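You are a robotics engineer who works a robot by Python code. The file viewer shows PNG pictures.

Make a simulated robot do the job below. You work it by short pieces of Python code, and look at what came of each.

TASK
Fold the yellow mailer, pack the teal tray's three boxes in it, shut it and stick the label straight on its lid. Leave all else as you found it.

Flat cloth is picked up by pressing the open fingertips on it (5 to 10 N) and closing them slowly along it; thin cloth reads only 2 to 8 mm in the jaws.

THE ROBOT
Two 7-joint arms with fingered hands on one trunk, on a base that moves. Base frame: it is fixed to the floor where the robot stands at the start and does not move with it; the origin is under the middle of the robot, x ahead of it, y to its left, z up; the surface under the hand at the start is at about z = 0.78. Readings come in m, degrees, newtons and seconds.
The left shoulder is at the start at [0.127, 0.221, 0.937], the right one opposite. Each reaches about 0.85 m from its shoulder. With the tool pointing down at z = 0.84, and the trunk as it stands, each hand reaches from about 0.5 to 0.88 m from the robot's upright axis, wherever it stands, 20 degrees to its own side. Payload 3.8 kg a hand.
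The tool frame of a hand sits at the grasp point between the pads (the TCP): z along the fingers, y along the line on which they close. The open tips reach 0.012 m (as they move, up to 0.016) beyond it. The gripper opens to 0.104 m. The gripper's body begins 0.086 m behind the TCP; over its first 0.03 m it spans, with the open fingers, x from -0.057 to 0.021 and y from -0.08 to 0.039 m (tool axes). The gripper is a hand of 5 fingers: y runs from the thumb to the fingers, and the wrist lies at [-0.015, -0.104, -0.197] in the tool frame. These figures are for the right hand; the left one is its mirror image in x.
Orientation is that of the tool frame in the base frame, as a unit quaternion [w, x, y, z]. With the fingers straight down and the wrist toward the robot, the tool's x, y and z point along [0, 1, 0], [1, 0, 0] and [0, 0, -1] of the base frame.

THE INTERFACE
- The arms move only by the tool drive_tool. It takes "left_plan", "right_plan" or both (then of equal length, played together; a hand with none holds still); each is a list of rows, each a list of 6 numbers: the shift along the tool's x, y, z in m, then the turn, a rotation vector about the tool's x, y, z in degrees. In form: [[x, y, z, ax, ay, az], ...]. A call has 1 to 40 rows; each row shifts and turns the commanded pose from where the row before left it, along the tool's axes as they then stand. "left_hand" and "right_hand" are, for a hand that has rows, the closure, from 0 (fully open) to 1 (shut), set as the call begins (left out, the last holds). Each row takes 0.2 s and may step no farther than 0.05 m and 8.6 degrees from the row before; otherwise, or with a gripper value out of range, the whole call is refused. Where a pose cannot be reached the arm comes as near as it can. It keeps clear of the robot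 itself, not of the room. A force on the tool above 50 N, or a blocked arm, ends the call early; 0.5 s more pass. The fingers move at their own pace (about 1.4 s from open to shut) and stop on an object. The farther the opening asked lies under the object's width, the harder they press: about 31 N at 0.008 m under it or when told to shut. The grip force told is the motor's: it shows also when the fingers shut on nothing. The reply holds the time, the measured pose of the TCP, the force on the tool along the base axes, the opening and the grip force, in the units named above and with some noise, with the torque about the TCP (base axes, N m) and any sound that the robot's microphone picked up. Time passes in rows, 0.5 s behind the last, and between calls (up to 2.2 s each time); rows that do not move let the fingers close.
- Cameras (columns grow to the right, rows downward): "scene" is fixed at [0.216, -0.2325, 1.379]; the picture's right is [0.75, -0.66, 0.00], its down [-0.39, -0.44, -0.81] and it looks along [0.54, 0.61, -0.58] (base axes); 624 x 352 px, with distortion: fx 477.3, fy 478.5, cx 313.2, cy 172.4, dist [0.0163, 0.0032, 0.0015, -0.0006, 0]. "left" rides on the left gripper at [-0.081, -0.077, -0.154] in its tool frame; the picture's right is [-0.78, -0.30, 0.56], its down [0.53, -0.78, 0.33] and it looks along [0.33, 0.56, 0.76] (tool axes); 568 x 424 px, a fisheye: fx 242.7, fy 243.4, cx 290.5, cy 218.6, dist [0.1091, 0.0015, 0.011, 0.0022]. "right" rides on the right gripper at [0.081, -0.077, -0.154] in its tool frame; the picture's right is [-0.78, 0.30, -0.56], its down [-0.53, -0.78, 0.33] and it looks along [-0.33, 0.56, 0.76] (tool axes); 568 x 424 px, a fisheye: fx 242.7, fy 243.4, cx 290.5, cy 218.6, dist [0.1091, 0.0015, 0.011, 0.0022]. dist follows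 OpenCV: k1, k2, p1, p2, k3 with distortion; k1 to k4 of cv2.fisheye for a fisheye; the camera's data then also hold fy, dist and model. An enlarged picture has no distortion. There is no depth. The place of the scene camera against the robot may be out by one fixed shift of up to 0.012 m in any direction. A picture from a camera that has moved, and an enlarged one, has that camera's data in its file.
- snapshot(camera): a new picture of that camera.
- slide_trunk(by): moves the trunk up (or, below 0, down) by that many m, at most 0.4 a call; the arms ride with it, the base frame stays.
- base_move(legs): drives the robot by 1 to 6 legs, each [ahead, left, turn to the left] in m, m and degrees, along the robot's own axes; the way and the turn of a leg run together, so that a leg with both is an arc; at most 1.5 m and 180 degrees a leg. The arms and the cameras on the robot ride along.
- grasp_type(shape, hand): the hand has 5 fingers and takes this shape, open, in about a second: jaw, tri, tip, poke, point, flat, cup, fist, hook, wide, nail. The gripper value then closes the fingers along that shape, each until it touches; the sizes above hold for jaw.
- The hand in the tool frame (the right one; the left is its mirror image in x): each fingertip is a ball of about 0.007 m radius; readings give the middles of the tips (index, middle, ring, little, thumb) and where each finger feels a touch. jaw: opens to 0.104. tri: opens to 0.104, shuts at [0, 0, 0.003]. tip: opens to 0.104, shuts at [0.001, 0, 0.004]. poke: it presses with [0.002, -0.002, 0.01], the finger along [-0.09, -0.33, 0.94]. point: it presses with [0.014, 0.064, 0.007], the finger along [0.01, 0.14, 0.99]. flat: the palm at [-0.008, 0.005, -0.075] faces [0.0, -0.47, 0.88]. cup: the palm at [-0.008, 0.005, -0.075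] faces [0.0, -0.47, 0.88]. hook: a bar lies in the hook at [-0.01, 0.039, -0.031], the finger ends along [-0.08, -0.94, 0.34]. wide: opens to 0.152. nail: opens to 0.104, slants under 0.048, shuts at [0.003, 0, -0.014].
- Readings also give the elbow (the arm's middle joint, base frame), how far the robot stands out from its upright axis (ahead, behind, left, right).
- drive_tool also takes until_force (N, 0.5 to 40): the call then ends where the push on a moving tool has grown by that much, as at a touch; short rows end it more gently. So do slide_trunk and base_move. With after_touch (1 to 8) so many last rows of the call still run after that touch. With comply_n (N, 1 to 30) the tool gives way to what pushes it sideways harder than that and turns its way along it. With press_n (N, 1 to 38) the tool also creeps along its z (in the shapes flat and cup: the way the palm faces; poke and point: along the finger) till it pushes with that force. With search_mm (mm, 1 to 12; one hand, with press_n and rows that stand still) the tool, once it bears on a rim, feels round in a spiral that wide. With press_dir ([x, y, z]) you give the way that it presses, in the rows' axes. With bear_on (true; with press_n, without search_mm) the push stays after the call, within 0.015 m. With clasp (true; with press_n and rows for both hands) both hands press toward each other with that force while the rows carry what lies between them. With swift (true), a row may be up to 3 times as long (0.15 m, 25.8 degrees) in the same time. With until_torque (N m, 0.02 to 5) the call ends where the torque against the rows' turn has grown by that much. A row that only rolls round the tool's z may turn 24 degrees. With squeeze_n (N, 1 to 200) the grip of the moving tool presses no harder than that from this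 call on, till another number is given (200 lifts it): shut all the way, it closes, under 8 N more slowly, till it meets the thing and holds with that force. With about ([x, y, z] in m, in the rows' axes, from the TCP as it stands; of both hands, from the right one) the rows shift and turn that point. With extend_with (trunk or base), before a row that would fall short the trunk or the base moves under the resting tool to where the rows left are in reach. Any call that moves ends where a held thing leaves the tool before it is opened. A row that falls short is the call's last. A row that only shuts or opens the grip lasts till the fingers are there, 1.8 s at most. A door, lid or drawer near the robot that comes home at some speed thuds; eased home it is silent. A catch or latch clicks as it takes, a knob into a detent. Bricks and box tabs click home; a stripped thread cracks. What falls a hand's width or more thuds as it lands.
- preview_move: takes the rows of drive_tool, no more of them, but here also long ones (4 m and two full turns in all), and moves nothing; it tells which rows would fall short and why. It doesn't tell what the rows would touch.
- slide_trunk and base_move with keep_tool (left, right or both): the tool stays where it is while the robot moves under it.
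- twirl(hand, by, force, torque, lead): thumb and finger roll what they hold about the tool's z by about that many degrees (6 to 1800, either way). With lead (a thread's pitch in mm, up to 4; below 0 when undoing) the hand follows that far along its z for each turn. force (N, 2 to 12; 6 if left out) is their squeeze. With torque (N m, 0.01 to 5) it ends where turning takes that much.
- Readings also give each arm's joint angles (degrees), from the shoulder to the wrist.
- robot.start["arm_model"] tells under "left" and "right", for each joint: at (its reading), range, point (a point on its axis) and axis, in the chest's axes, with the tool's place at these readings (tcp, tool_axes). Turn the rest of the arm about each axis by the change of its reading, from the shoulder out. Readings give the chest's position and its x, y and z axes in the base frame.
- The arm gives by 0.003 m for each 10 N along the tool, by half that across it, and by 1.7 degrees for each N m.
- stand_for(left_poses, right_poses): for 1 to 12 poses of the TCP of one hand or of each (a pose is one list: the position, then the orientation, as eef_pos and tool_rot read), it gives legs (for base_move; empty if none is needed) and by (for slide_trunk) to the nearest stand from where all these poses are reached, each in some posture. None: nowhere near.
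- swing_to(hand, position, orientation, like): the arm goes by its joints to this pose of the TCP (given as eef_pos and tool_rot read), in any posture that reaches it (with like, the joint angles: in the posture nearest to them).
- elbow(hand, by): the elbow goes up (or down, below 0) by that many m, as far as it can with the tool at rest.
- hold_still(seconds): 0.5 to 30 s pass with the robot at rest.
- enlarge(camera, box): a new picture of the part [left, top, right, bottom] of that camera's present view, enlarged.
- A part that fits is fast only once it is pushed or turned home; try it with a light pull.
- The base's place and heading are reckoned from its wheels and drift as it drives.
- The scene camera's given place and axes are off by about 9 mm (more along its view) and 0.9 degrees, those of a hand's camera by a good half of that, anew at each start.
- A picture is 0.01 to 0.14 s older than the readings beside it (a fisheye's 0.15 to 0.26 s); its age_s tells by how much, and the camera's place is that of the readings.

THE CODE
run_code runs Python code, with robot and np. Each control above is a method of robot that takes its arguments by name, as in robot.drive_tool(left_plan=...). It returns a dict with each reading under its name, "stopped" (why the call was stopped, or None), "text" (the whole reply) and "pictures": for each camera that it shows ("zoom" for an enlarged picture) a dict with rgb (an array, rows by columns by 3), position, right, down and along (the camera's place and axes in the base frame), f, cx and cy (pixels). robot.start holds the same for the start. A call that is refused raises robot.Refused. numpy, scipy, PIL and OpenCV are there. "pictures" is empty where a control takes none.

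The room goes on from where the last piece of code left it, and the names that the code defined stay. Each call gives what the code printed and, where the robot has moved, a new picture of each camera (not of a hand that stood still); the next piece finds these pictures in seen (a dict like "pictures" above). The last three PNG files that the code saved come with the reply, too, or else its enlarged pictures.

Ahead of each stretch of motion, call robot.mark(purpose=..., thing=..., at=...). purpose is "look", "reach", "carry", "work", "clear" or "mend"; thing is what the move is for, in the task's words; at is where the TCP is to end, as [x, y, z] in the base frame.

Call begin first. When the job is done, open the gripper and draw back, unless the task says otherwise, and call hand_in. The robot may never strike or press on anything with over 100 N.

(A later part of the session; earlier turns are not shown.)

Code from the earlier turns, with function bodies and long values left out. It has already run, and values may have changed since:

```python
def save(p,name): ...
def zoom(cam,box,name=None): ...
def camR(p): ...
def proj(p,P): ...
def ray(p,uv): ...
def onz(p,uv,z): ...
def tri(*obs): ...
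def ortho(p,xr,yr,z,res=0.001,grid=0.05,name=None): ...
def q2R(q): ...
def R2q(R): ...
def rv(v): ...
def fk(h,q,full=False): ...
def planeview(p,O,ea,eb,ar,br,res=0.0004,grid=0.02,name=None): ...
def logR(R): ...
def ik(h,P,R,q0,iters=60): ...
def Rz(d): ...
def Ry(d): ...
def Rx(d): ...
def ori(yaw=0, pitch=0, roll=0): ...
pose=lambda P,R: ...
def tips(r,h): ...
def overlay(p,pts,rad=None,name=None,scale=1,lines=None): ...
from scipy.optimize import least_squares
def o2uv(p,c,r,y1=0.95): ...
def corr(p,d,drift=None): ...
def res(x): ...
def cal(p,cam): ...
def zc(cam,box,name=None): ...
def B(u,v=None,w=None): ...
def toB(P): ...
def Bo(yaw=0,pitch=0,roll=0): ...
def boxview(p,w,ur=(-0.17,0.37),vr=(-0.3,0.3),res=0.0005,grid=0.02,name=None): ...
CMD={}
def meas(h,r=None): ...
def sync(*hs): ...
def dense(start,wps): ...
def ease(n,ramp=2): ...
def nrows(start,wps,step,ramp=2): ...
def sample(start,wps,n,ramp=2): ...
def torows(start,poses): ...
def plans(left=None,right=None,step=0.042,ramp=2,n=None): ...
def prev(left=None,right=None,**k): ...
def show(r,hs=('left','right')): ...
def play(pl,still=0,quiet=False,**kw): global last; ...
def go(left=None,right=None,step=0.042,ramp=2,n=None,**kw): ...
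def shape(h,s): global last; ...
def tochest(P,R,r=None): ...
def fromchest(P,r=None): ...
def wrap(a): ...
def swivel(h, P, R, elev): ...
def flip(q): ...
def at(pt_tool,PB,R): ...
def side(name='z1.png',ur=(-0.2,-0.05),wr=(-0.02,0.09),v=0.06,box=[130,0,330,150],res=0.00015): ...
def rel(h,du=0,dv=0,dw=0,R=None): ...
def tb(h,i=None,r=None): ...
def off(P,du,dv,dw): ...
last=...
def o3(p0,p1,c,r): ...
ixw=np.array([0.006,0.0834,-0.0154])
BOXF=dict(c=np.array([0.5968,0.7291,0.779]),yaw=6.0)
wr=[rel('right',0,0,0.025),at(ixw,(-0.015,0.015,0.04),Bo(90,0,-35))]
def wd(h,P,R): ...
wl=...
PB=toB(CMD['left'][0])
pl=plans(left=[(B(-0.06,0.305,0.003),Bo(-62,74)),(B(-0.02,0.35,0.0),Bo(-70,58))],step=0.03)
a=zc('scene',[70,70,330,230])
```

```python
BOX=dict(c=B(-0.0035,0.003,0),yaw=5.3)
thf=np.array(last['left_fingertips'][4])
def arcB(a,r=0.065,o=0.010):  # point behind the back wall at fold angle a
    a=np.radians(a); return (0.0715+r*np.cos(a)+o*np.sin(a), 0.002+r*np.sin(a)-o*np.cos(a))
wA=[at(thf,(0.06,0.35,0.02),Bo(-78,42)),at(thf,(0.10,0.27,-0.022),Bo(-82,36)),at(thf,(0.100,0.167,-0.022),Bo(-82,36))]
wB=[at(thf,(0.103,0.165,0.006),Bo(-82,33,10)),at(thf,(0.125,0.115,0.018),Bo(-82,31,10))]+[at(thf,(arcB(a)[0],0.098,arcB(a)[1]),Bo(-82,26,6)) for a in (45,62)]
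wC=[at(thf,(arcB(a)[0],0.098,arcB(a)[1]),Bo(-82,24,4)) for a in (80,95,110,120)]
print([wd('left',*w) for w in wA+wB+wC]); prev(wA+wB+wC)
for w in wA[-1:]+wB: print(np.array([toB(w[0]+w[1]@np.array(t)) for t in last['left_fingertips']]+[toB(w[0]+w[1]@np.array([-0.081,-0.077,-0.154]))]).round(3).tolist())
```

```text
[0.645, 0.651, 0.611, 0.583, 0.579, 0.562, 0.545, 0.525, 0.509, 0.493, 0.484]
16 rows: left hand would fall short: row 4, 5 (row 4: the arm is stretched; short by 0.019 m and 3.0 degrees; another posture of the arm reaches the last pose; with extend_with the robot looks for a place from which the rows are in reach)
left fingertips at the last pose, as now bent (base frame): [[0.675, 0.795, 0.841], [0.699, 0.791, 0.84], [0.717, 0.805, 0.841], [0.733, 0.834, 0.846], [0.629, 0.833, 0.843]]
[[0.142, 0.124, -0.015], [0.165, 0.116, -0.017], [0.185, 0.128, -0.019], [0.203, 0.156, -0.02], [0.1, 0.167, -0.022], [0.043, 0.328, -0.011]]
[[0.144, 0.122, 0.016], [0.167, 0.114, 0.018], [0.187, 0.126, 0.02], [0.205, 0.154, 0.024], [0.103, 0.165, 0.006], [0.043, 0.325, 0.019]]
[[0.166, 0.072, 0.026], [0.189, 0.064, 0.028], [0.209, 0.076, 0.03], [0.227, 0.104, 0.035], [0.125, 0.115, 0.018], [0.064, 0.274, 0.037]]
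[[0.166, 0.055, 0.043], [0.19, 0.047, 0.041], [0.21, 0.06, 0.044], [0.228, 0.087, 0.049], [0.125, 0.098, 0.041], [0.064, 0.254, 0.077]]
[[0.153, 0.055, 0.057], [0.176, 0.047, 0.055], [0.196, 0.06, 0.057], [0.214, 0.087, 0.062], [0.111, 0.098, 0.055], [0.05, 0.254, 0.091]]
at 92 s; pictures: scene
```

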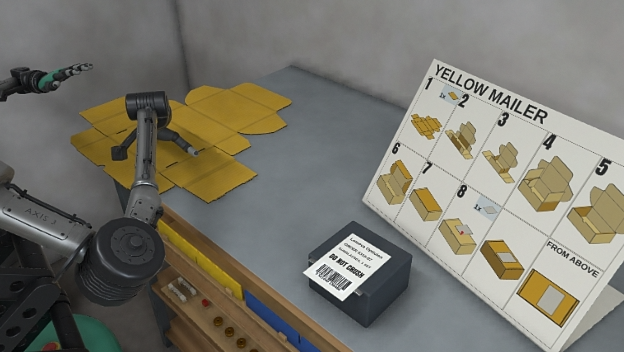

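```python
wA=[at(thf,(0.075,0.262,0.035),Bo(-72,38)),at(thf,(0.099,0.24,-0.016),Bo(-75,35)),at(thf,(0.100,0.212,-0.023),Bo(-78,36)),at(thf,(0.100,0.168,-0.023),Bo(-81,36))]
print([wd('left',*w) for w in wA])
wr=[at(ixw,(-0.015,0.015,0.016),Bo(90,0,-35))]
p=prev(wA,wr,step=0.033)
if 'every row' in p['text']:
    robot.mark(purpose='reach',thing='back wall of the yellow mailer',at=list(map(float,wA[-1][0])))
    r=go(left=wA,right=wr,step=0.033); print(tb('left')); print(tb('right'))
    dn=lambda h: list(map(float,CMD[h][1].T@np.array([0,0,-1.])))
    r=play({'right':[]},still=8,press_n=20,bear_on=True,press_dir=dn('right')); print(tb('right'))
```

```text
[0.578, 0.612, 0.615, 0.609]
11 rows: every row is in reach
left fingertips at the last pose, as now bent (base frame): [[0.721, 0.871, 0.763], [0.745, 0.866, 0.762], [0.763, 0.881, 0.76], [0.778, 0.91, 0.758], [0.674, 0.908, 0.757]]
right fingertips at the last pose, as now bent (base frame): [[0.576, 0.744, 0.79], [0.591, 0.747, 0.798], [0.602, 0.748, 0.811], [0.605, 0.742, 0.837], [0.597, 0.581, 0.795]]
t 94.6 stopped: None
  > left joints allow a turn about the tool's z of: [10.0, -70.0]
  > right joints allow a turn about the tool's z of: [80.0, -220.0]
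  left B [ 0.1404  0.1913 -0.0913] F(B) [ 0.   0.  -0.3] w 0.0001 g 0.0 q [46.5, 32.5, -7.3, 36.6, 104.9, -87.5, -105.0] err [-3.3  1.5  0.1] 0.4
  right B [-0.0007 -0.0684  0.0028] F(B) [0.5 0.4 0.4] w 0.1517 g 0.1 q [51.2, 35.5, -58.8, 116.0, 51.5, -54.2, -49.0] err [ 0.5 -0.  -4. ] 0.8
[[ 0.1388  0.1268 -0.0196]
 [ 0.1629  0.1189 -0.0141]
 [ 0.1837  0.1333 -0.0161]
 [ 0.2013  0.1601 -0.0172]
 [ 0.1022  0.1673 -0.0198]]
[[-0.0155  0.014   0.0106]
 [ 0.0004  0.0145  0.0189]
 [ 0.0119  0.015   0.0317]
 [ 0.0145  0.0093  0.0582]
 [-0.0089 -0.1515  0.0162]]
t 96.7 stopped: None
  > left_mean force: [0.08, -0.06, 0.02]
  > right_mean force: [-0.87, -2.4, 15.23]
  > right_touch: [[0.0071, 0.0899, -0.0105], -, -, -, [0.002, -0.0836, -0.0113]]
  > right joints allow a turn about the tool's z of: [80.0, -220.0]
  right B [-0.002  -0.0676 -0.0034] F(B) [ 1.5 -1.5 20.5] w 0.1516 g 0.1 q [50.0, 35.9, -58.7, 115.2, 52.0, -51.5, -50.1] err [0. 0. 0.] 0.0
[[-0.0153  0.0161  0.009 ]
 [-0.0011  0.0148  0.0151]
 [ 0.0104  0.015   0.028 ]
 [ 0.0127  0.0086  0.0544]
 [-0.0101 -0.1516  0.0095]]
at 97 s; pictures: scene, right, left
```

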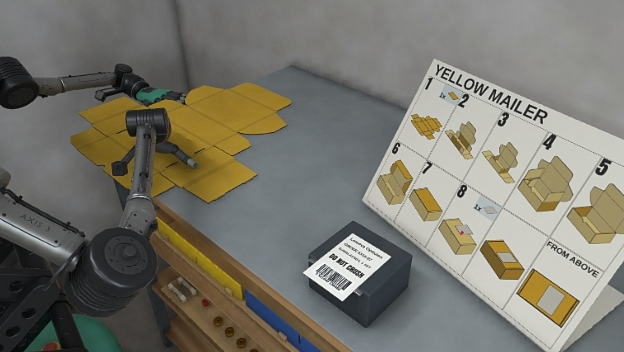

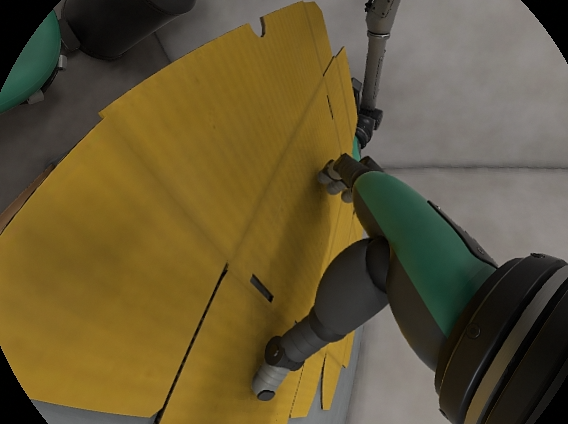

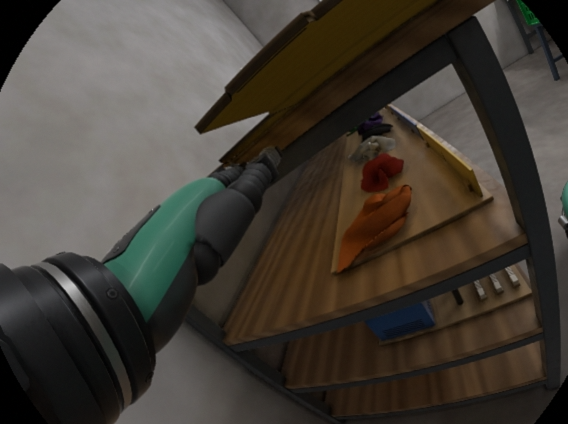

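```python
thf=np.array(last['left_fingertips'][4]); print(last['left_fingertips'])
wB=[at(thf,(0.103,0.165,0.006),Bo(-82,33,10)),at(thf,(0.125,0.115,0.019),Bo(-82,31,10))]+[at(thf,(arcB(a)[0],0.098,arcB(a)[1]),Bo(-82,26,6)) for a in (45,62)]
robot.mark(purpose='work',thing='back wall of the yellow mailer',at=list(map(float,wB[-1][0])))
r=go(left=wB,step=0.016,still=3); print(tb('left'))
a=zc('scene',[70,20,330,200],'z1.png')
```

```text
[[-0.012, 0.0933, -0.0218], [0.0105, 0.1061, -0.0186], [0.0334, 0.0961, -0.0234], [0.0551, 0.0763, -0.0363], [-0.0399, 0.0569, -0.0468]]
t 100.4 stopped: None
  > left_mean force: [2.77, 0.38, -3.67]
  > left_touch: [-, -, -, -, [-0.0479, 0.0559, -0.0522]]
  > right_mean force: [-0.92, -2.35, 19.19]
  > right_touch: [[0.0122, 0.0889, -0.0102], -, -, -, [0.003, -0.084, -0.0105]]
  > left joints allow a turn about the tool's z of: [100.0, -230.0]
  left B [ 0.1504  0.1367 -0.0065] F(B) [ 3.  -0.6 -3.2] w 0.0001 g 0.2 q [40.3, 38.8, -12.2, 71.5, 100.1, -75.4, -81.8] err [-2.5  1.9  1.3] 0.4
[[0.1428 0.0588 0.0543]
 [0.1667 0.0523 0.0578]
 [0.1872 0.0627 0.0612]
 [0.2056 0.0911 0.0646]
 [0.1084 0.0994 0.0569]]
at 101 s; pictures: scene, left, z1.png
```

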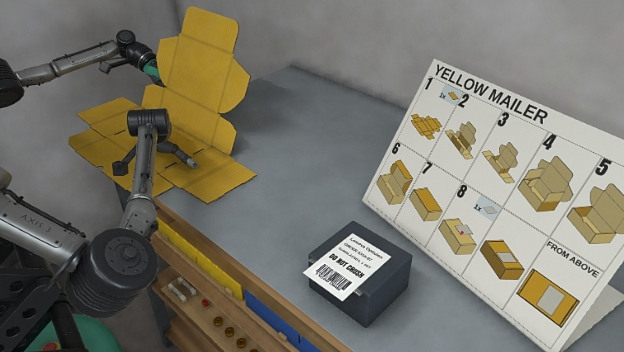

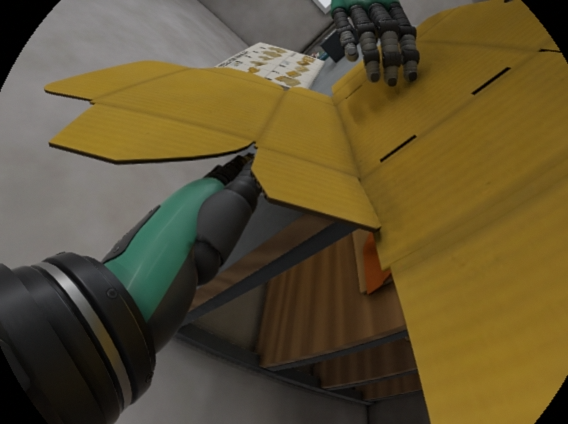

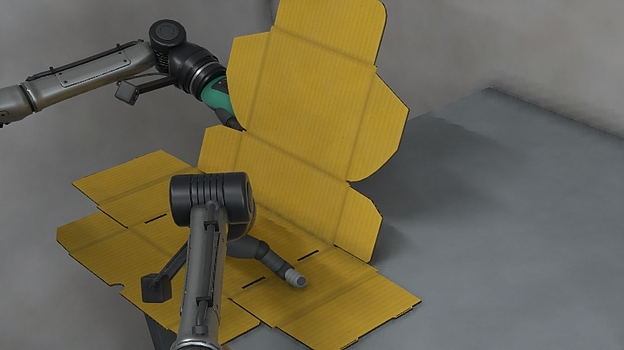

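```python
ANG=dict(F=0,Bk=0,FL=0,FR=0,BL=0,BR=0,L=0,R=0,L1=0,L2=0,R1=0,R2=0,lid=0,dL=0,dR=0,tuck=0)
def hinge(p,ax,a):
    R=rv(np.array(ax,float)*np.radians(a)); p=np.array([p[0],p[1],0.0015]); T=np.eye(4); T[:3,:3]=R; T[:3,3]=p-R@p; return T
def frames(A):
    T={}; T['base']=np.eye(4)
    T['F']=hinge((-0.0715,0),(0,1,0),A['F']); T['Bk']=hinge((0.0715,0),(0,-1,0),A['Bk'])
    T['lid']=T['Bk']@hinge((0.149,0),(0,-1,0),A['lid']); T['tuck']=T['lid']@hinge((0.288,0),(0,-1,0),A['tuck'])
    for n,s in (('L',1),('R',-1)):
        T['F'+n]=T['F']@hinge((0,s*0.110),(s,0,0),A['F'+n]); T['B'+n]=T['Bk']@hinge((0,s*0.110),(s,0,0),A['B'+n])
        T['d'+n]=T['lid']@hinge((0,s*0.101),(s,0,0),A['d'+n])
        T[n]=hinge((0,s*0.113),(s,0,0),A[n]); T[n+'1']=T[n]@hinge((0,s*0.191),(s,0,0),A[n+'1']); T[n+'2']=T[n+'1']@hinge((0,s*0.198),(s,0,0),A[n+'2'])
    return T
OUT={'base':[(-71.5,-113),(-71.5,113),(71.5,113),(71.5,-113)],'F':[(-71.5,-110),(-149,-110),(-149,110),(-71.5,110)],'Bk':[(71.5,-110),(149,-110),(149,110),(71.5,110)],
'lid':[(149,-102),(288,-102),(288,102),(149,102)],'tuck':[(288,-97),(340,-97),(353,-91),(359,-78),(359,78),(353,91),(340,97),(288,97)]}
for n,s in (('L',1),('R',-1)):
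    OUT['F'+n]=[(-75,s*110),(-75,s*173),(-79,s*177),(-131,s*177),(-144,s*152),(-147,s*110)]; OUT['B'+n]=[(-a,b) for a,b in OUT['F'+n]]
    OUT['d'+n]=[(151,s*101),(156,s*118),(168,s*137),(186,s*155),(211,s*170),(257,s*170),(280,s*101)]
    OUT[n]=[(-72.5,s*113),(-72.5,s*191),(72.5,s*191),(72.5,s*113)]; OUT[n+'1']=[(-68.5,s*191),(-68.5,s*198),(68.5,s*198),(68.5,s*191)]; OUT[n+'2']=[(-68.5,s*198),(-65.5,s*273),(65.5,s*273),(68.5,s*198)]
def pp(panel,u,v,A=None,w=0.0015):
    return (frames(A or ANG)[panel]@np.array([u,v,w,1]))[:3]
def wire(A=None,only=None):
    T=frames(A or ANG); L=[]
    for k,o in OUT.items():
        if only and k not in only: continue
        L.append([B((T[k]@np.array([a/1000,b/1000,0.003,1]))[:3]) for a,b in o+[o[0]]])
    return L
def fitang(obs,free,box=False):
    # obs: (picture, pixel, panel, u mm, v mm)
    global BOX
    b0=dict(BOX)
    def f(x):
        global BOX
        A=dict(ANG); A.update(zip(free,x[:len(free)]))
        if box: BOX=dict(c=b0['c']+np.array([x[-3],x[-2],0])/1000,yaw=b0['yaw']+x[-1])
        out=[]
        for p,uv,pan,u,v in obs:
            o,d=ray(p,uv); out+=list(np.cross(B(pp(pan,u/1000,v/1000,A,0.003))-o,d)*1000)
        return np.array(out)
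    so=least_squares(f,[ANG[k] for k in free]+([0,0,0] if box else [])); e=f(so.x); ANG.update(zip(free,map(float,so.x[:len(free)])))
    print({k:round(ANG[k],1) for k in free},so.x[len(free):],'res mm',np.round(np.linalg.norm(e.reshape(-1,3),axis=1),1))
ANG['Bk']=62
fitang([(a,(381,265),'BR',75,-173),(a,(382,217),'BR',131,-177),(a,(409,110),'dR',257,-170),(a,(376,66),'lid',288,-102),(a,(232,38),'dL',257,170),(a,(205,130),'BL',131,177)],['Bk','lid','BL','dL'])
overlay(a,[],name='z1.png',scale=2,lines=wire())
wC=[at(thf,(arcB(q)[0],0.098,arcB(q)[1]),Bo(-82,24,4)) for q in (80,95,110,120)]
robot.mark(purpose='work',thing='back wall of the yellow mailer',at=list(map(float,wC[-1][0])))
r=go(left=wC,step=0.014,still=3); print(tb('left'))
a=zc('scene',[60,0,320,200],'z2.png')
```

```text
{'Bk': 64.7, 'lid': -1.9, 'BL': 10.6, 'dL': 5.5} [] res mm [14.2  2.2  0.9  1.6  1.5  2.4]
t 103.0 stopped: None
  > left_mean force: [1.96, 0.45, 0.83]
  > left_touch: [-, -, -, -, [-0.046, 0.0518, -0.044]]
  > right_mean force: [-1.85, -1.22, 18.78]
  > right_touch: [[0.0092, 0.0876, -0.0096], -, -, -, [0.0025, -0.0847, -0.0116]]
  > left joints allow a turn about the tool's z of: [120.0, -210.0]
  left B [0.0849 0.1372 0.0033] F(B) [1.7 0.  2.5] w 0.0001 g 0.1 q [25.5, 46.0, -7.2, 90.4, 102.8, -71.3, -73.0] err [-2.1  0.4  3. ] 0.5
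[[0.0803 0.0579 0.0625]
 [0.1043 0.0515 0.0649]
 [0.1248 0.0618 0.0676]
 [0.1433 0.0902 0.0709]
 [0.0474 0.0981 0.0686]]
at 103 s; pictures: scene, left, z1.png, z2.png
```

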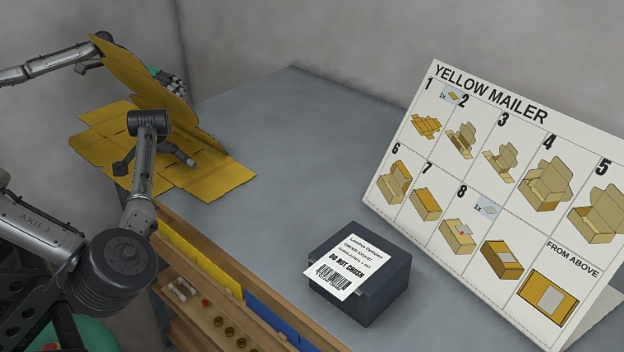

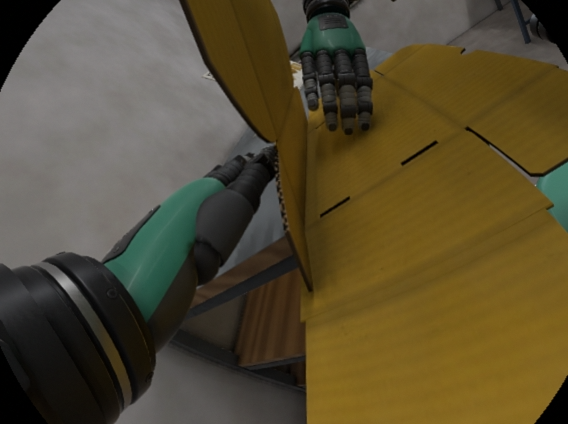

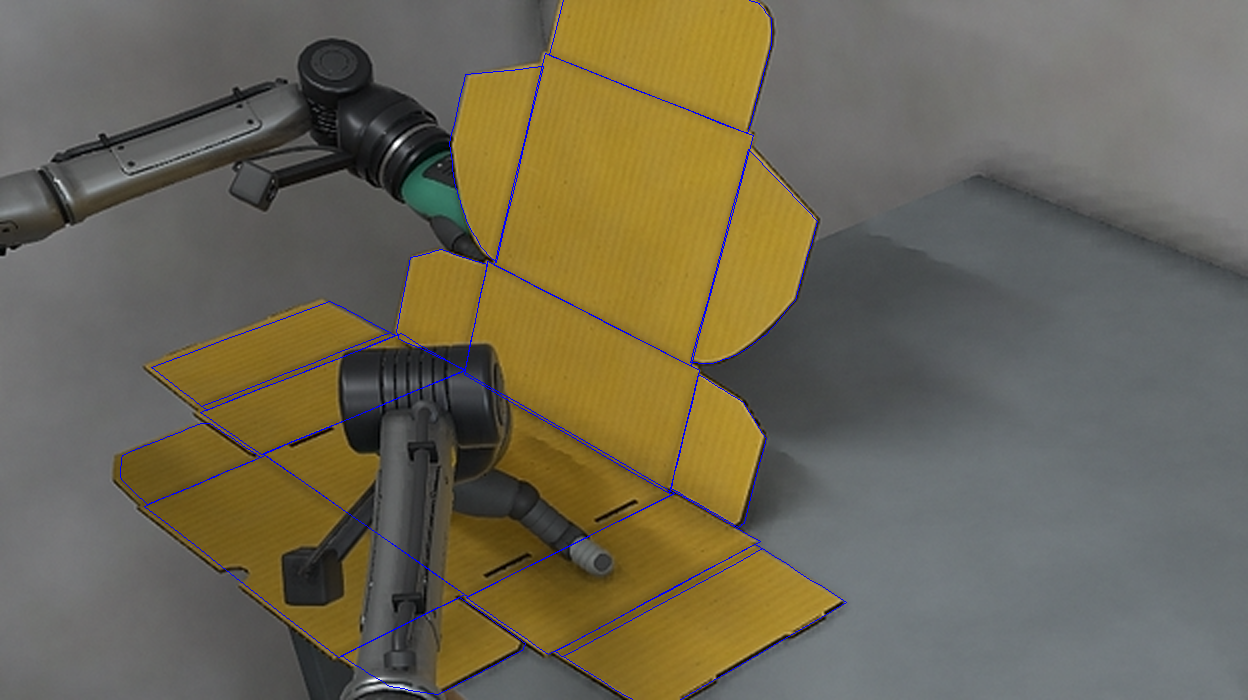

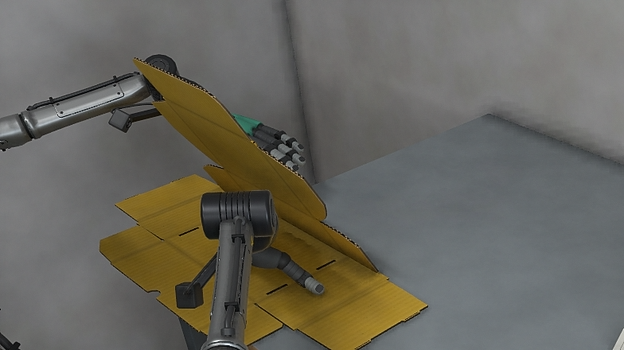

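```python
ANG['Bk']=120
fitang([(a,(134,58),'tuck',353,91),(a,(154,100),'dL',257,170),(a,(205,167),'BL',131,177)],['Bk','lid'])
wC=[at(thf,(arcB(q)[0],0.098,arcB(q)[1]),Bo(-82,24,4)) for q in (100,78)]
r=go(left=wC,step=0.014,still=3); print(tb('left'))
a=zc('scene',[60,0,320,200],'z2.png')
```

```text
{'Bk': 111.8, 'lid': 5.4} [] res mm [4.7 4.7 0.7]
t 106.1 stopped: None
  > left_mean force: [0.9, 0.47, -0.28]
  > left_touch: [-, -, -, -, [-0.0484, 0.0561, -0.0517]]
  > right_mean force: [-2.6, -1.06, 19.38]
  > right_touch: [[0.0095, 0.0886, -0.0096], -, -, -, [0.0029, -0.0853, -0.013]]
  > left joints allow a turn about the tool's z of: [110.0, -220.0]
  left B [0.1319 0.1383 0.    ] F(B) [0.8 0.4 0.5] w 0.0001 g 0.1 q [37.6, 41.7, -12.2, 77.0, 100.5, -75.1, -76.9] err [-2.2  1.5 -0.5] 0.2
[[0.1267 0.0589 0.0592]
 [0.1508 0.0524 0.0616]
 [0.1713 0.0627 0.0644]
 [0.1898 0.0911 0.0678]
 [0.0927 0.0994 0.0634]]
at 106 s; pictures: scene, left, z2.png
```

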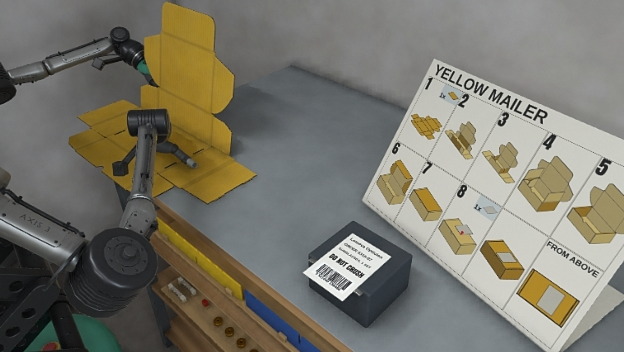

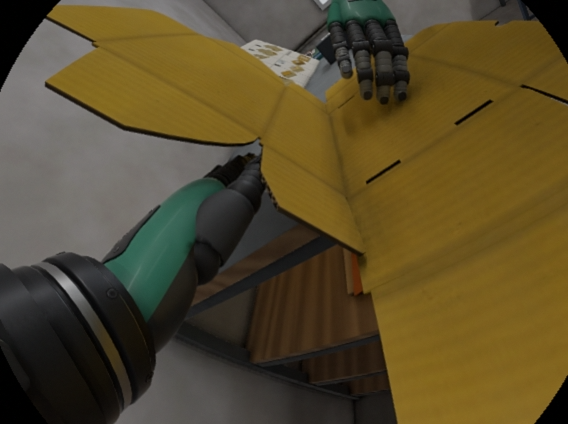

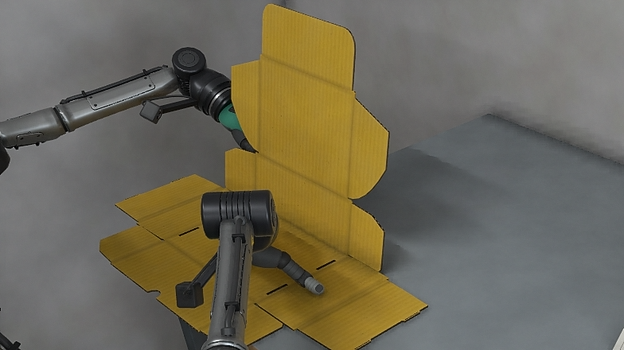

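```python
robot.mark(purpose='reach',thing='right side panel of the yellow mailer, to hold it',at=list(map(float,B(0,-0.233,0.012))))
CMD['right']=(meas('right')[0],Bo(90,0,-35))
wl=[at(thf,(arcB(q)[0],0.098,arcB(q)[1]),Bo(-82,24,4)) for q in (66,54)]
wr=[rel('right',0,-0.005,0.018),(B(-0.003,-0.16,0.04),Bo(60,0,-15)),(B(-0.003,-0.233,0.025),Bo(20,0,0))]
pl=plans(right=wr,step=0.04); n=len(pl['right']); pl['right']=[CMD['right']]*2+pl['right']; ll=plans(left=wl,n=3,ramp=0)['left']; pl['left']=ll+[ll[-1]]*(n-1)
print(robot.preview_move(right_plan=torows(CMD['right'],pl['right']))['text'])
play({'left':ll},quiet=True)
r=go(right=wr,right_hand=0.33); print(tb('right'),last['right_fingertips'])
a=zc('scene',[60,0,320,200],'z2.png')
```

```text
every row is in reach
right fingertips at the last pose, as now bent (base frame): [[0.686, 0.538, 0.809], [0.693, 0.523, 0.808], [0.701, 0.508, 0.812], [0.703, 0.49, 0.833], [0.538, 0.46, 0.813]]
t 110.4 stopped: None
  > right_touch: [-, [-0.0075, 0.0614, 0.012], -, -, -]
  > right joints allow a turn about the tool's z of: [70.0, -190.0]
  right B [-0.0021 -0.2357  0.0162] F(B) [ 0.4  0.3 -0.3] w 0.1027 g 0.0 q [42.7, 45.8, -37.6, 117.6, 46.1, -72.1, 16.6] err [ 0.9 -2.7 -8.8] 0.5
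[[ 0.0474 -0.211   0.012 ]
 [ 0.0559 -0.2263  0.012 ]
 [ 0.0627 -0.2406  0.0166]
 [ 0.0632 -0.258   0.034 ]
 [-0.0571 -0.2564  0.0144]] [[0.0061, 0.055, 0.004], [-0.0112, 0.0577, 0.0041], [-0.027, 0.0591, -0.0004], [-0.0436, 0.0535, -0.0177], [-0.0003, -0.0588, 0.002]]
at 110 s; pictures: scene, right, left, z2.png
```

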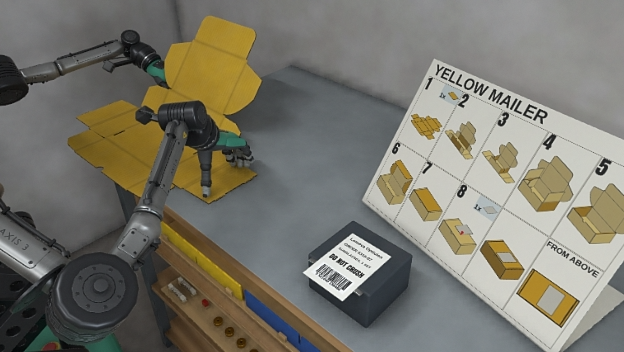

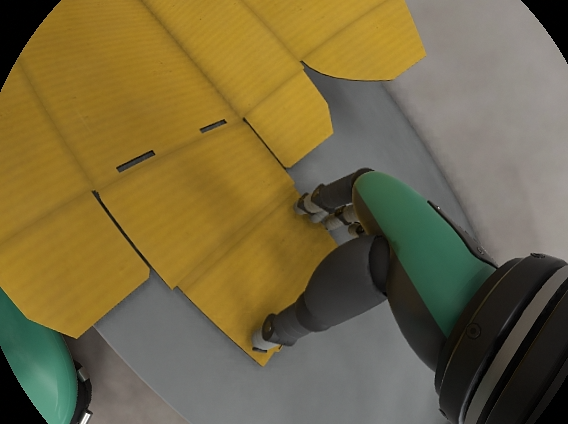

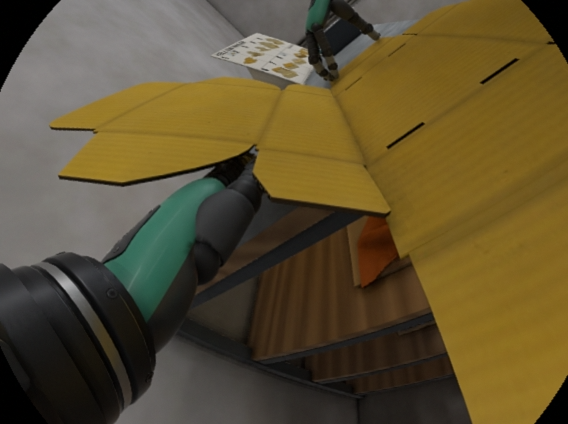

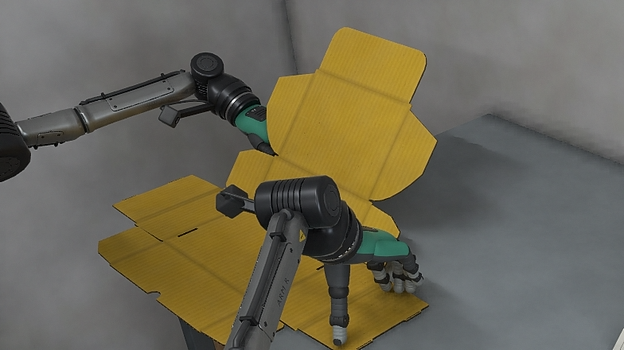

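```python
sync('right'); CMD['right']=(CMD['right'][0],Bo(20,0,0))
ANG['Bk']=56
fitang([(a,(437,141),'dR',257,-170),(a,(410,104),'lid',288,-102),(a,(280,76),'dL',257,170),(a,(316,70),'lid',288,102),(a,(240,152),'BL',131,177)],['Bk','lid','BL','dL'])
print(tb('left',4),last['left_ft_force'],[l for l in last['text'].split('\n') if 'touch' in l])
robot.mark(purpose='work',thing='hold the yellow mailer down',at=list(map(float,B(0,-0.235,0.012))))
r=play({'right':[]},still=7,press_n=18,bear_on=True); print(tb('right'))
```

```text
{'Bk': 59.9, 'lid': -12.5, 'BL': 3.9, 'dL': 1.1} [] res mm [2.8 1.5 0.4 3.1 2. ]
[0.1156 0.0993 0.0489] [-0.6, -0.2, -0.6] ['right_touch: [-, [-0.0075, 0.0614, 0.012], -, -, -]']
t 112.3 stopped: None
  > left_mean force: [0.45, 0.04, -0.21]
  > left_touch: [-, -, -, -, [-0.0495, 0.0552, -0.0524]]
  > right_mean force: [-2.59, -0.93, 14.51]
  > right_touch: [-, [-0.0074, 0.0598, 0.012], -, -, [0.0011, -0.0592, 0.0081]]
  > right joints allow a turn about the tool's z of: [70.0, -190.0]
  right B [ 0.     -0.2358  0.0134] F(B) [-4.4 -2.5 20. ] w 0.1015 g 0.1 q [41.3, 46.3, -37.4, 118.1, 44.6, -69.4, 16.6] err [0. 0. 0.] 0.0
[[ 0.0501 -0.211   0.0108]
 [ 0.0576 -0.2266  0.0121]
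 [ 0.0647 -0.2406  0.0163]
 [ 0.0646 -0.258   0.0337]
 [-0.0549 -0.2566  0.0093]]
at 112 s; pictures: scene
```

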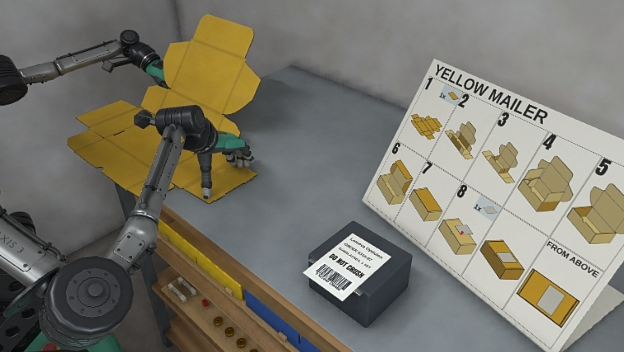

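```python
wC=[at(thf,(arcB(q,0.063)[0],0.098,arcB(q,0.063)[1]),Bo(-82,22,4)) for q in (75,95,115,135,154)]
robot.mark(purpose='work',thing='back wall of the yellow mailer',at=list(map(float,wC[-1][0])))
r=go(left=wC,step=0.02,still=4); print(tb('left',4))
a=zc('scene',[0,40,260,220],'z1.png'); b=cal(robot.snapshot(camera='left')['pictures']['left'],'left')
ANG.update(Bk=152,lid=10); overlay(b,[],name='z2.png',scale=2,lines=wire(only=['Bk','BL','lid','dL','base']))
wC=[at(thf,(arcB(q,0.063)[0],0.098,arcB(q,0.063)[1]),Bo(-82,22,4)) for q in (135,110,84)]
r=go(left=wC,step=0.02,still=4); print(tb('left',4))
a=zc('scene',[60,0,320,200],'z3.png')
```

```text
t 115.2 stopped: None
  > left_mean force: [4.5, -1.72, 6.82]
  > left_touch: [-, -, -, -, [-0.0469, 0.0539, -0.0416]]
  > right_mean force: [-3.8, -1.84, 18.18]
  > right_touch: [-, [-0.0072, 0.0616, 0.0105], -, -, [0.0018, -0.0594, 0.0065]]
  > left joints allow a turn about the tool's z of: [130.0, -160.0]
  left B [ 0.0562  0.1406 -0.0199] F(B) [ 4.3 -2.3  5.9] w 0.0001 g 0.1 q [17.9, 47.8, -5.4, 95.7, 102.2, -68.2, -72.7] err [-2.   1.5  3.3] 1.0
[0.0169 0.1004 0.0426]
t 117.7 stopped: None
  > left_mean force: [0.14, 0.26, -0.31]
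  > right_mean force: [-3.2, 1.23, 17.54]
  > right_touch: [-, [-0.0075, 0.0622, 0.011], -, -, [0.0055, -0.0635, 0.0078]]
  > left joints allow a turn about the tool's z of: [110.0, -160.0]
  left B [0.1258 0.1409 0.0028] F(B) [ 1.  -0.3  0.1] w 0.0001 g 0.0 q [36.7, 43.0, -12.6, 79.7, 99.3, -74.7, -74.8] err [-1.2  1.8  1. ] 0.0
[0.0881 0.0996 0.0653]
at 118 s; pictures: scene, right, left, z1.png, z2.png, z3.png
```

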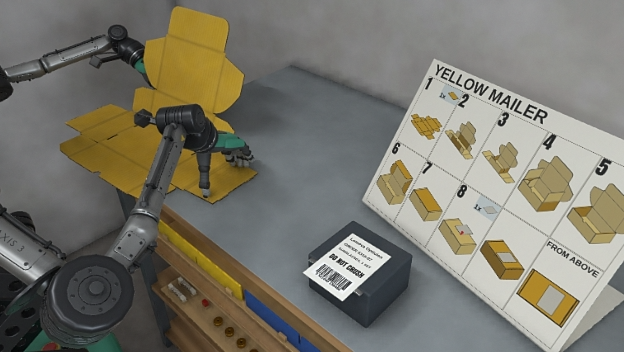

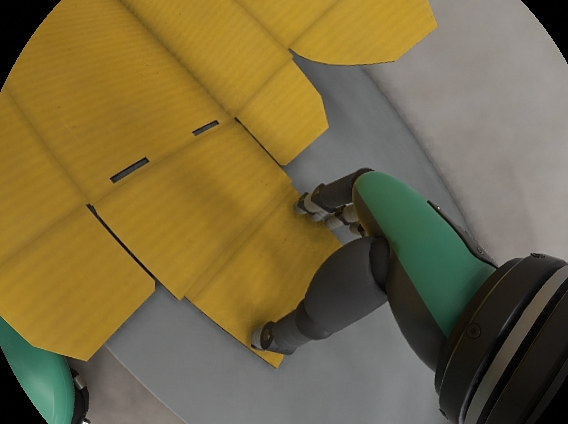

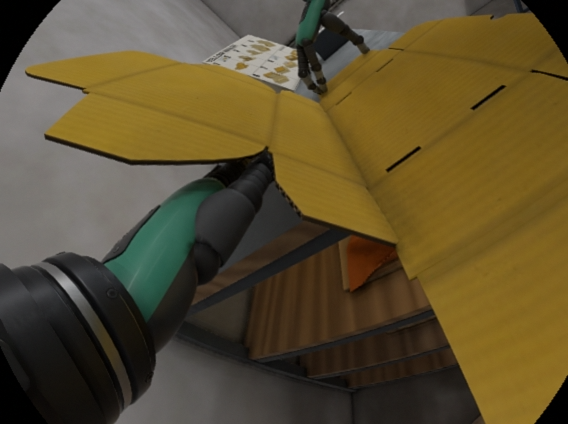

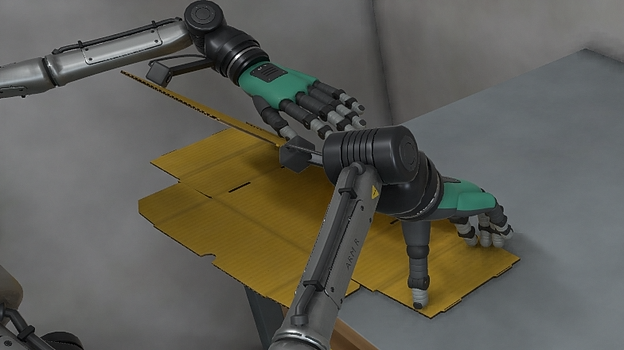

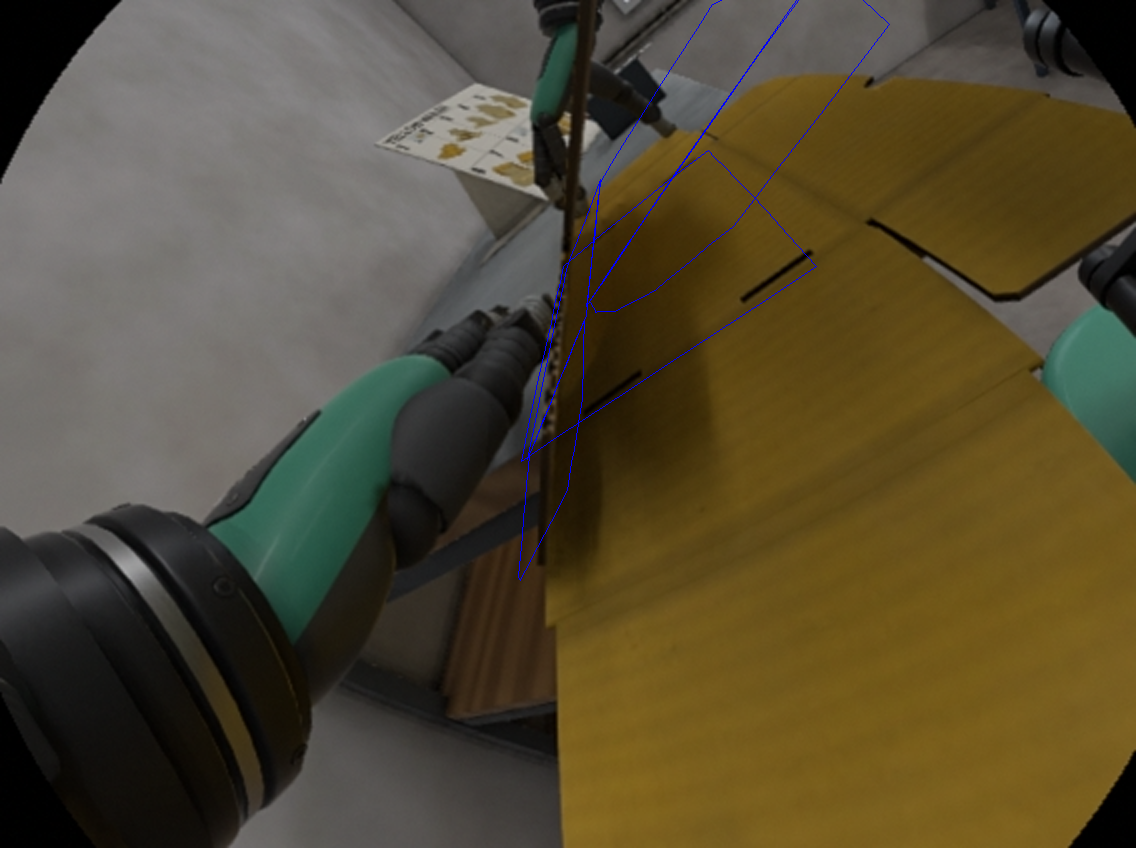

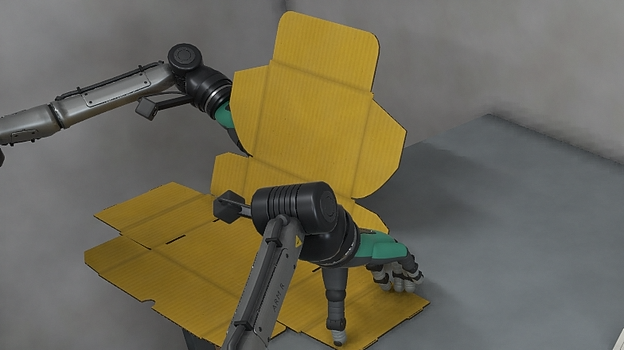

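```python
pR=cal(seen['right'],'right'); pL=cal(seen['left'],'left')
ANG.update(Bk=72,lid=-8,BL=0,dL=0)
fitang([(a,(407,131),'dR',257,-170),(a,(373,96),'lid',288,-102),(a,(234,72),'dL',257,170),(a,(270,63),'lid',288,102),(a,(217,156),'BL',131,177),(a,(94,214),'L2',-65.5,273),(a,(175,181),'L2',65.5,273),(a,(429,301),'R2',65.5,-273),(pR,(130,170),'base',-38,-106.4),(pR,(206,128),'base',38,-106.4),(pR,(328,127),'BR',131,-177),(pR,(437,24),'dR',257,-170),(pL,(403,158),'base',38,106.4),(pL,(488,97),'base',-38,106.4),(pL,(305,217),'BL',131,177),(pL,(45,133),'dL',257,170)],['Bk','lid','BL','dL','BR','dR'],box=True)
print(BOX)
overlay(a,[],name='z1.png',scale=2,lines=wire()); overlay(pR,[],name='z2.png',scale=2,lines=wire()); overlay(pL,[],name='z3.png',scale=2,lines=wire())
```

```text
{'Bk': 63.6, 'lid': 1.0, 'BL': 3.6, 'dL': 4.2, 'BR': 10.1, 'dR': 1.8} [-17.7579  -3.4464   4.8224] res mm [2.9 1.3 1.  2.4 1.5 4.3 6.3 1.9 1.2 1.3 1.3 3.9 2.5 2.8 0.8 3.9]
{'c': array([0.5752, 0.7283, 0.779 ]), 'yaw': np.float64(10.122444481337242)}
at 118 s; pictures: z1.png, z2.png, z3.png
```

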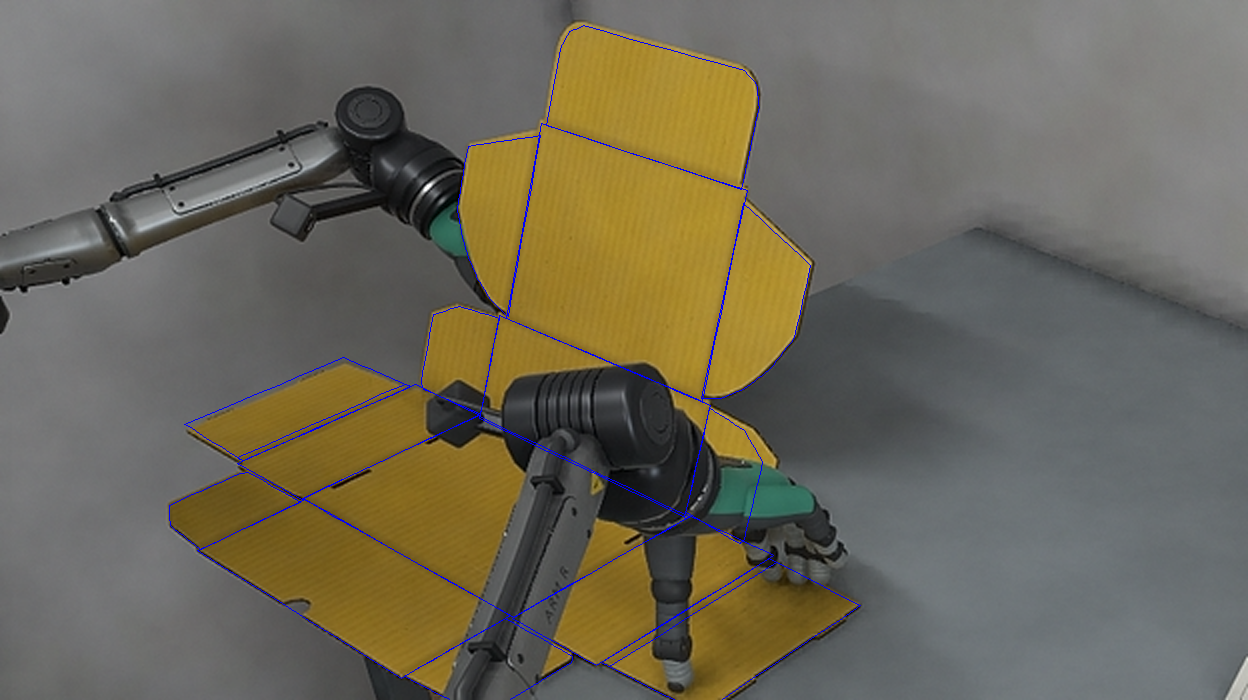

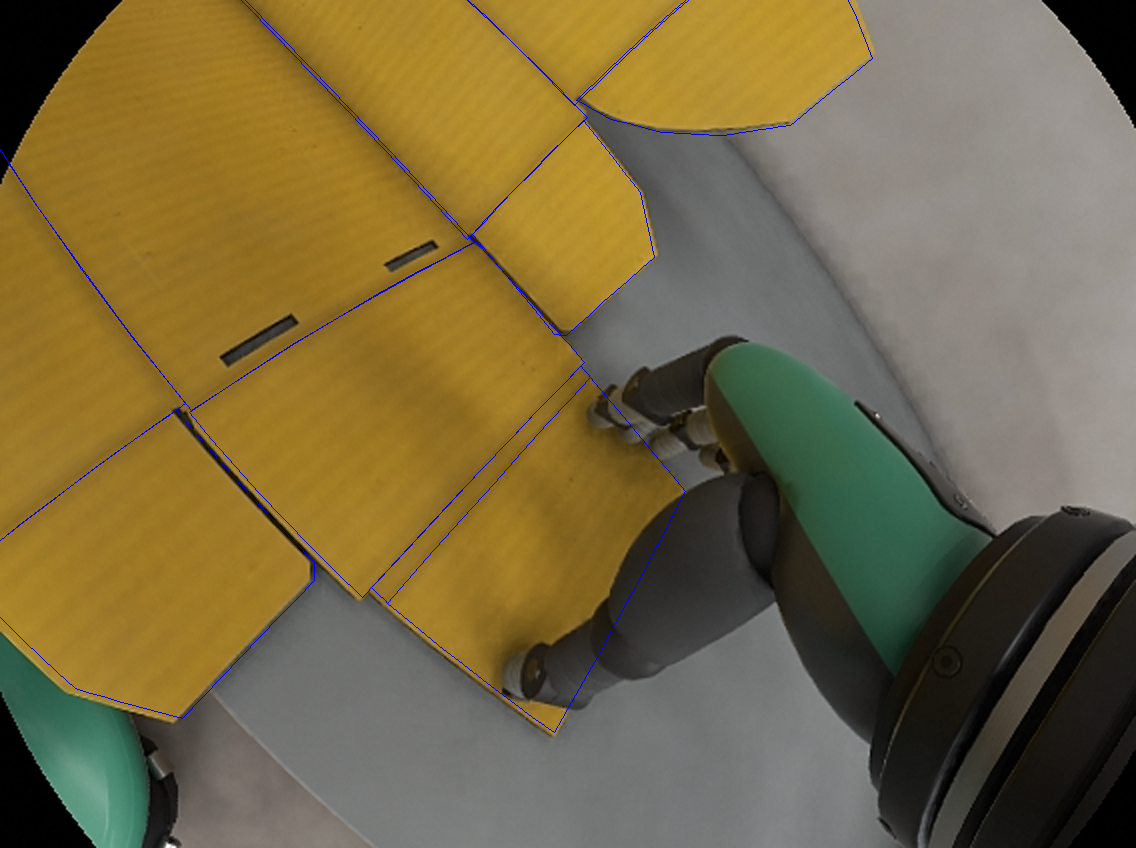

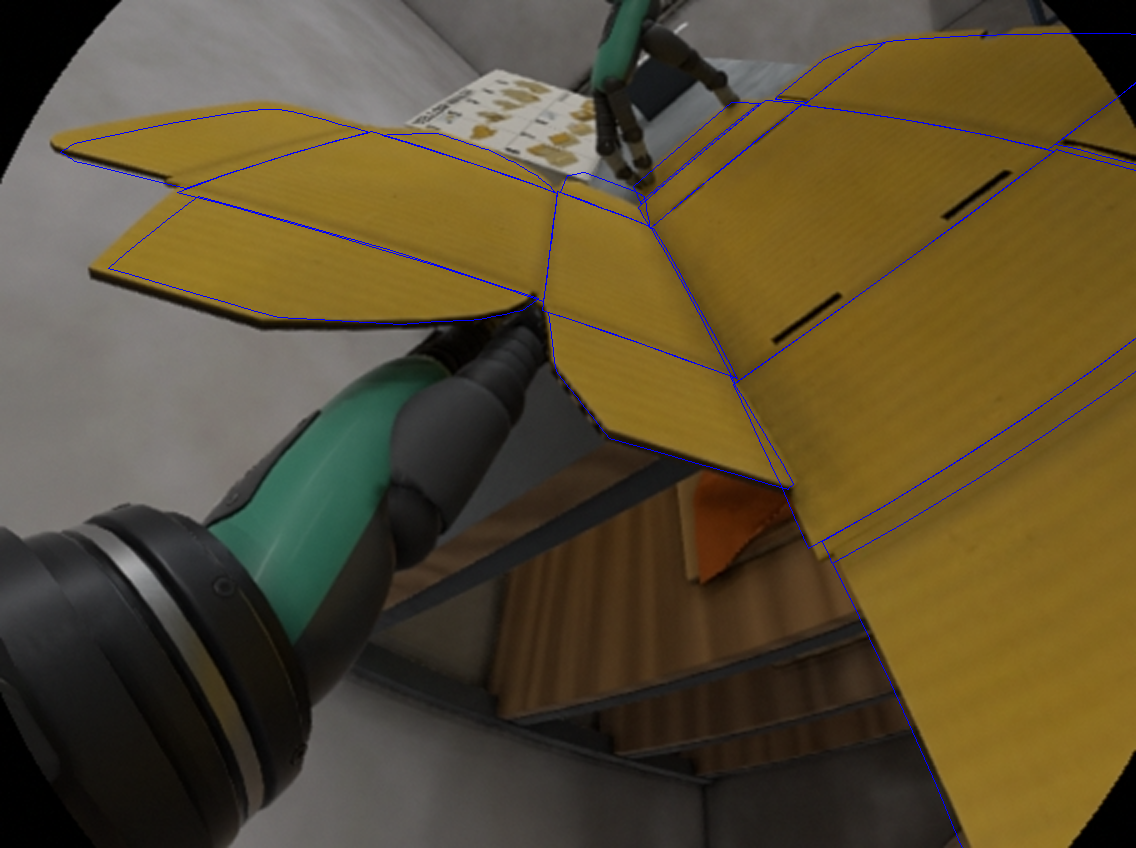

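```python
rx,ry,rh=last['robot x, y, heading']; print(rx,ry,rh)
tgt=np.array([0.040,0.652,0]); th_=6.0
def pre(pose):  # the pose that the base move will carry to this one
    Rr=Rz(rh-th_); return (Rr@(pose[0]-tgt)+np.array([rx,ry,0]),Rr@pose[1])
lit=np.array(last['left_fingertips'][3]); sync('left')
fin=at(lit,(-0.125,0.235,0.05),Bo(-85,28))
w3=pre(fin); print(toB(w3[0]+w3[1]@lit))
wl=[at(thf,(0.125,0.17,0.062),Bo(-86,23)),at(thf,(0.105,0.245,0.06),Bo(-86,25)),w3]
print([wd('left',*w) for w in wl])
CMD['right']=(meas('right')[0]+np.array([0,0,-0.006]),ori(5.3+20))
wr=[rel('right',0,0,0.025),(B(0.0,-0.15,0.045),Bo(55)),at(ixw,(0.002,0.03,0.03),Bo(90))]
p=prev(wl,wr,step=0.036)
```

```text
0.1131 0.6771 -5.5
[-0.0139  0.1597  0.05  ]
[0.549, 0.561, 0.403]
15 rows: every row is in reach
left fingertips at the last pose, as now bent (base frame): [[0.467, 0.855, 0.828], [0.491, 0.846, 0.829], [0.511, 0.856, 0.829], [0.533, 0.883, 0.83], [0.436, 0.898, 0.83]]
right fingertips at the last pose, as now bent (base frame): [[0.574, 0.729, 0.783], [0.59, 0.735, 0.784], [0.606, 0.738, 0.787], [0.623, 0.738, 0.805], [0.6, 0.619, 0.787]]
at 118 s; pictures: scene
```

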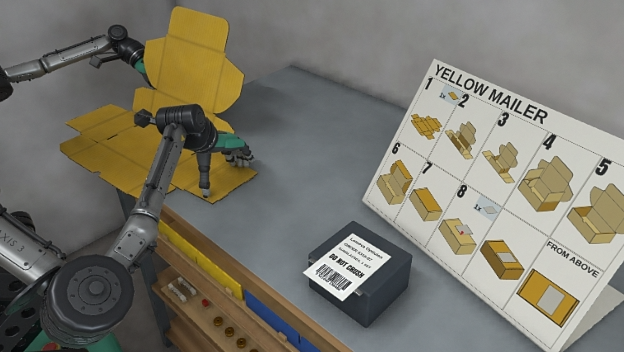

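```python
wl=[at(thf,(0.125,0.17,0.062),Bo(-86,23)),at(thf,(0.11,0.25,0.06),Bo(-86,25)),at(thf,(-0.03,0.245,0.055),Bo(-90,26)),w3]
robot.mark(purpose='reach',thing='front wall of the yellow mailer',at=list(map(float,fin[0])))
r=go(left=wl,right=wr,step=0.036,right_hand=0.0); print(tb('right'))
dth=th_-rh; lg=Rz(-(rh+dth/2))@(tgt-np.array([rx,ry,0])); print(lg,dth)
last=robot.base_move(legs=[[float(lg[0]),float(lg[1]),float(dth)]],keep_tool='right'); sync('left','right'); show(last); print(last['robot x, y, heading'],tb('left'),tb('right'))
```

```text
t 121.7 stopped: None
  > left joints allow a turn about the tool's z of: [120.0, -90.0]
  > right joints allow a turn about the tool's z of: [130.0, -130.0]
  left B [-0.0629  0.2133 -0.0175] F(B) [-0.1  0.3 -0.7] w 0.0001 g 0.0 q [-20.2, 45.7, 25.2, 111.1, 115.5, -82.4, -86.2] err [ 0.  -2.7  0.4] 0.5
  right B [ 0.0068 -0.0535  0.0084] F(B) [-0.4 -0.9  0.1] w 0.1512 g 0.0 q [62.1, 17.4, -53.4, 87.9, 78.5, -83.9, -51.9] err [-1.2 -0.1 -6.2] 0.8
[[ 0.0004  0.0293  0.0213]
 [ 0.0172  0.0293  0.0207]
 [ 0.0343  0.0296  0.0246]
 [ 0.0523  0.026   0.0449]
 [ 0.0075 -0.1371  0.0242]]
[-0.0732 -0.0248  0.    ] 11.5
t 124.5 stopped: None
  left B [-0.1848  0.2808 -0.0192] F(B) [-0.9 -0.5  0.4] w 0.0001 g 0.1 q [-20.3, 45.7, 25.2, 111.0, 115.5, -82.4, -86.3] err [0. 0. 0.] 0.0
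  right B [ 0.0081 -0.053   0.0082] F(B) [ 1.2 -0.2 -1. ] w 0.1512 g 0.1 q [64.0, 22.4, -47.5, 78.4, 79.8, -83.0, -55.7] err [0. 0. 0.] 0.0
[0.0433, 0.6531, 5.9] [[-0.1895  0.2063  0.0461]
 [-0.1657  0.1989  0.0475]
 [-0.1446  0.2083  0.0482]
 [-0.1247  0.2359  0.0482]
 [-0.2237  0.2495  0.0494]] [[ 0.0012  0.0297  0.0215]
 [ 0.018   0.0298  0.0208]
 [ 0.0351  0.0302  0.0248]
 [ 0.0531  0.0266  0.0451]
 [ 0.0093 -0.1367  0.0237]]
at 125 s; pictures: scene, right, left
```

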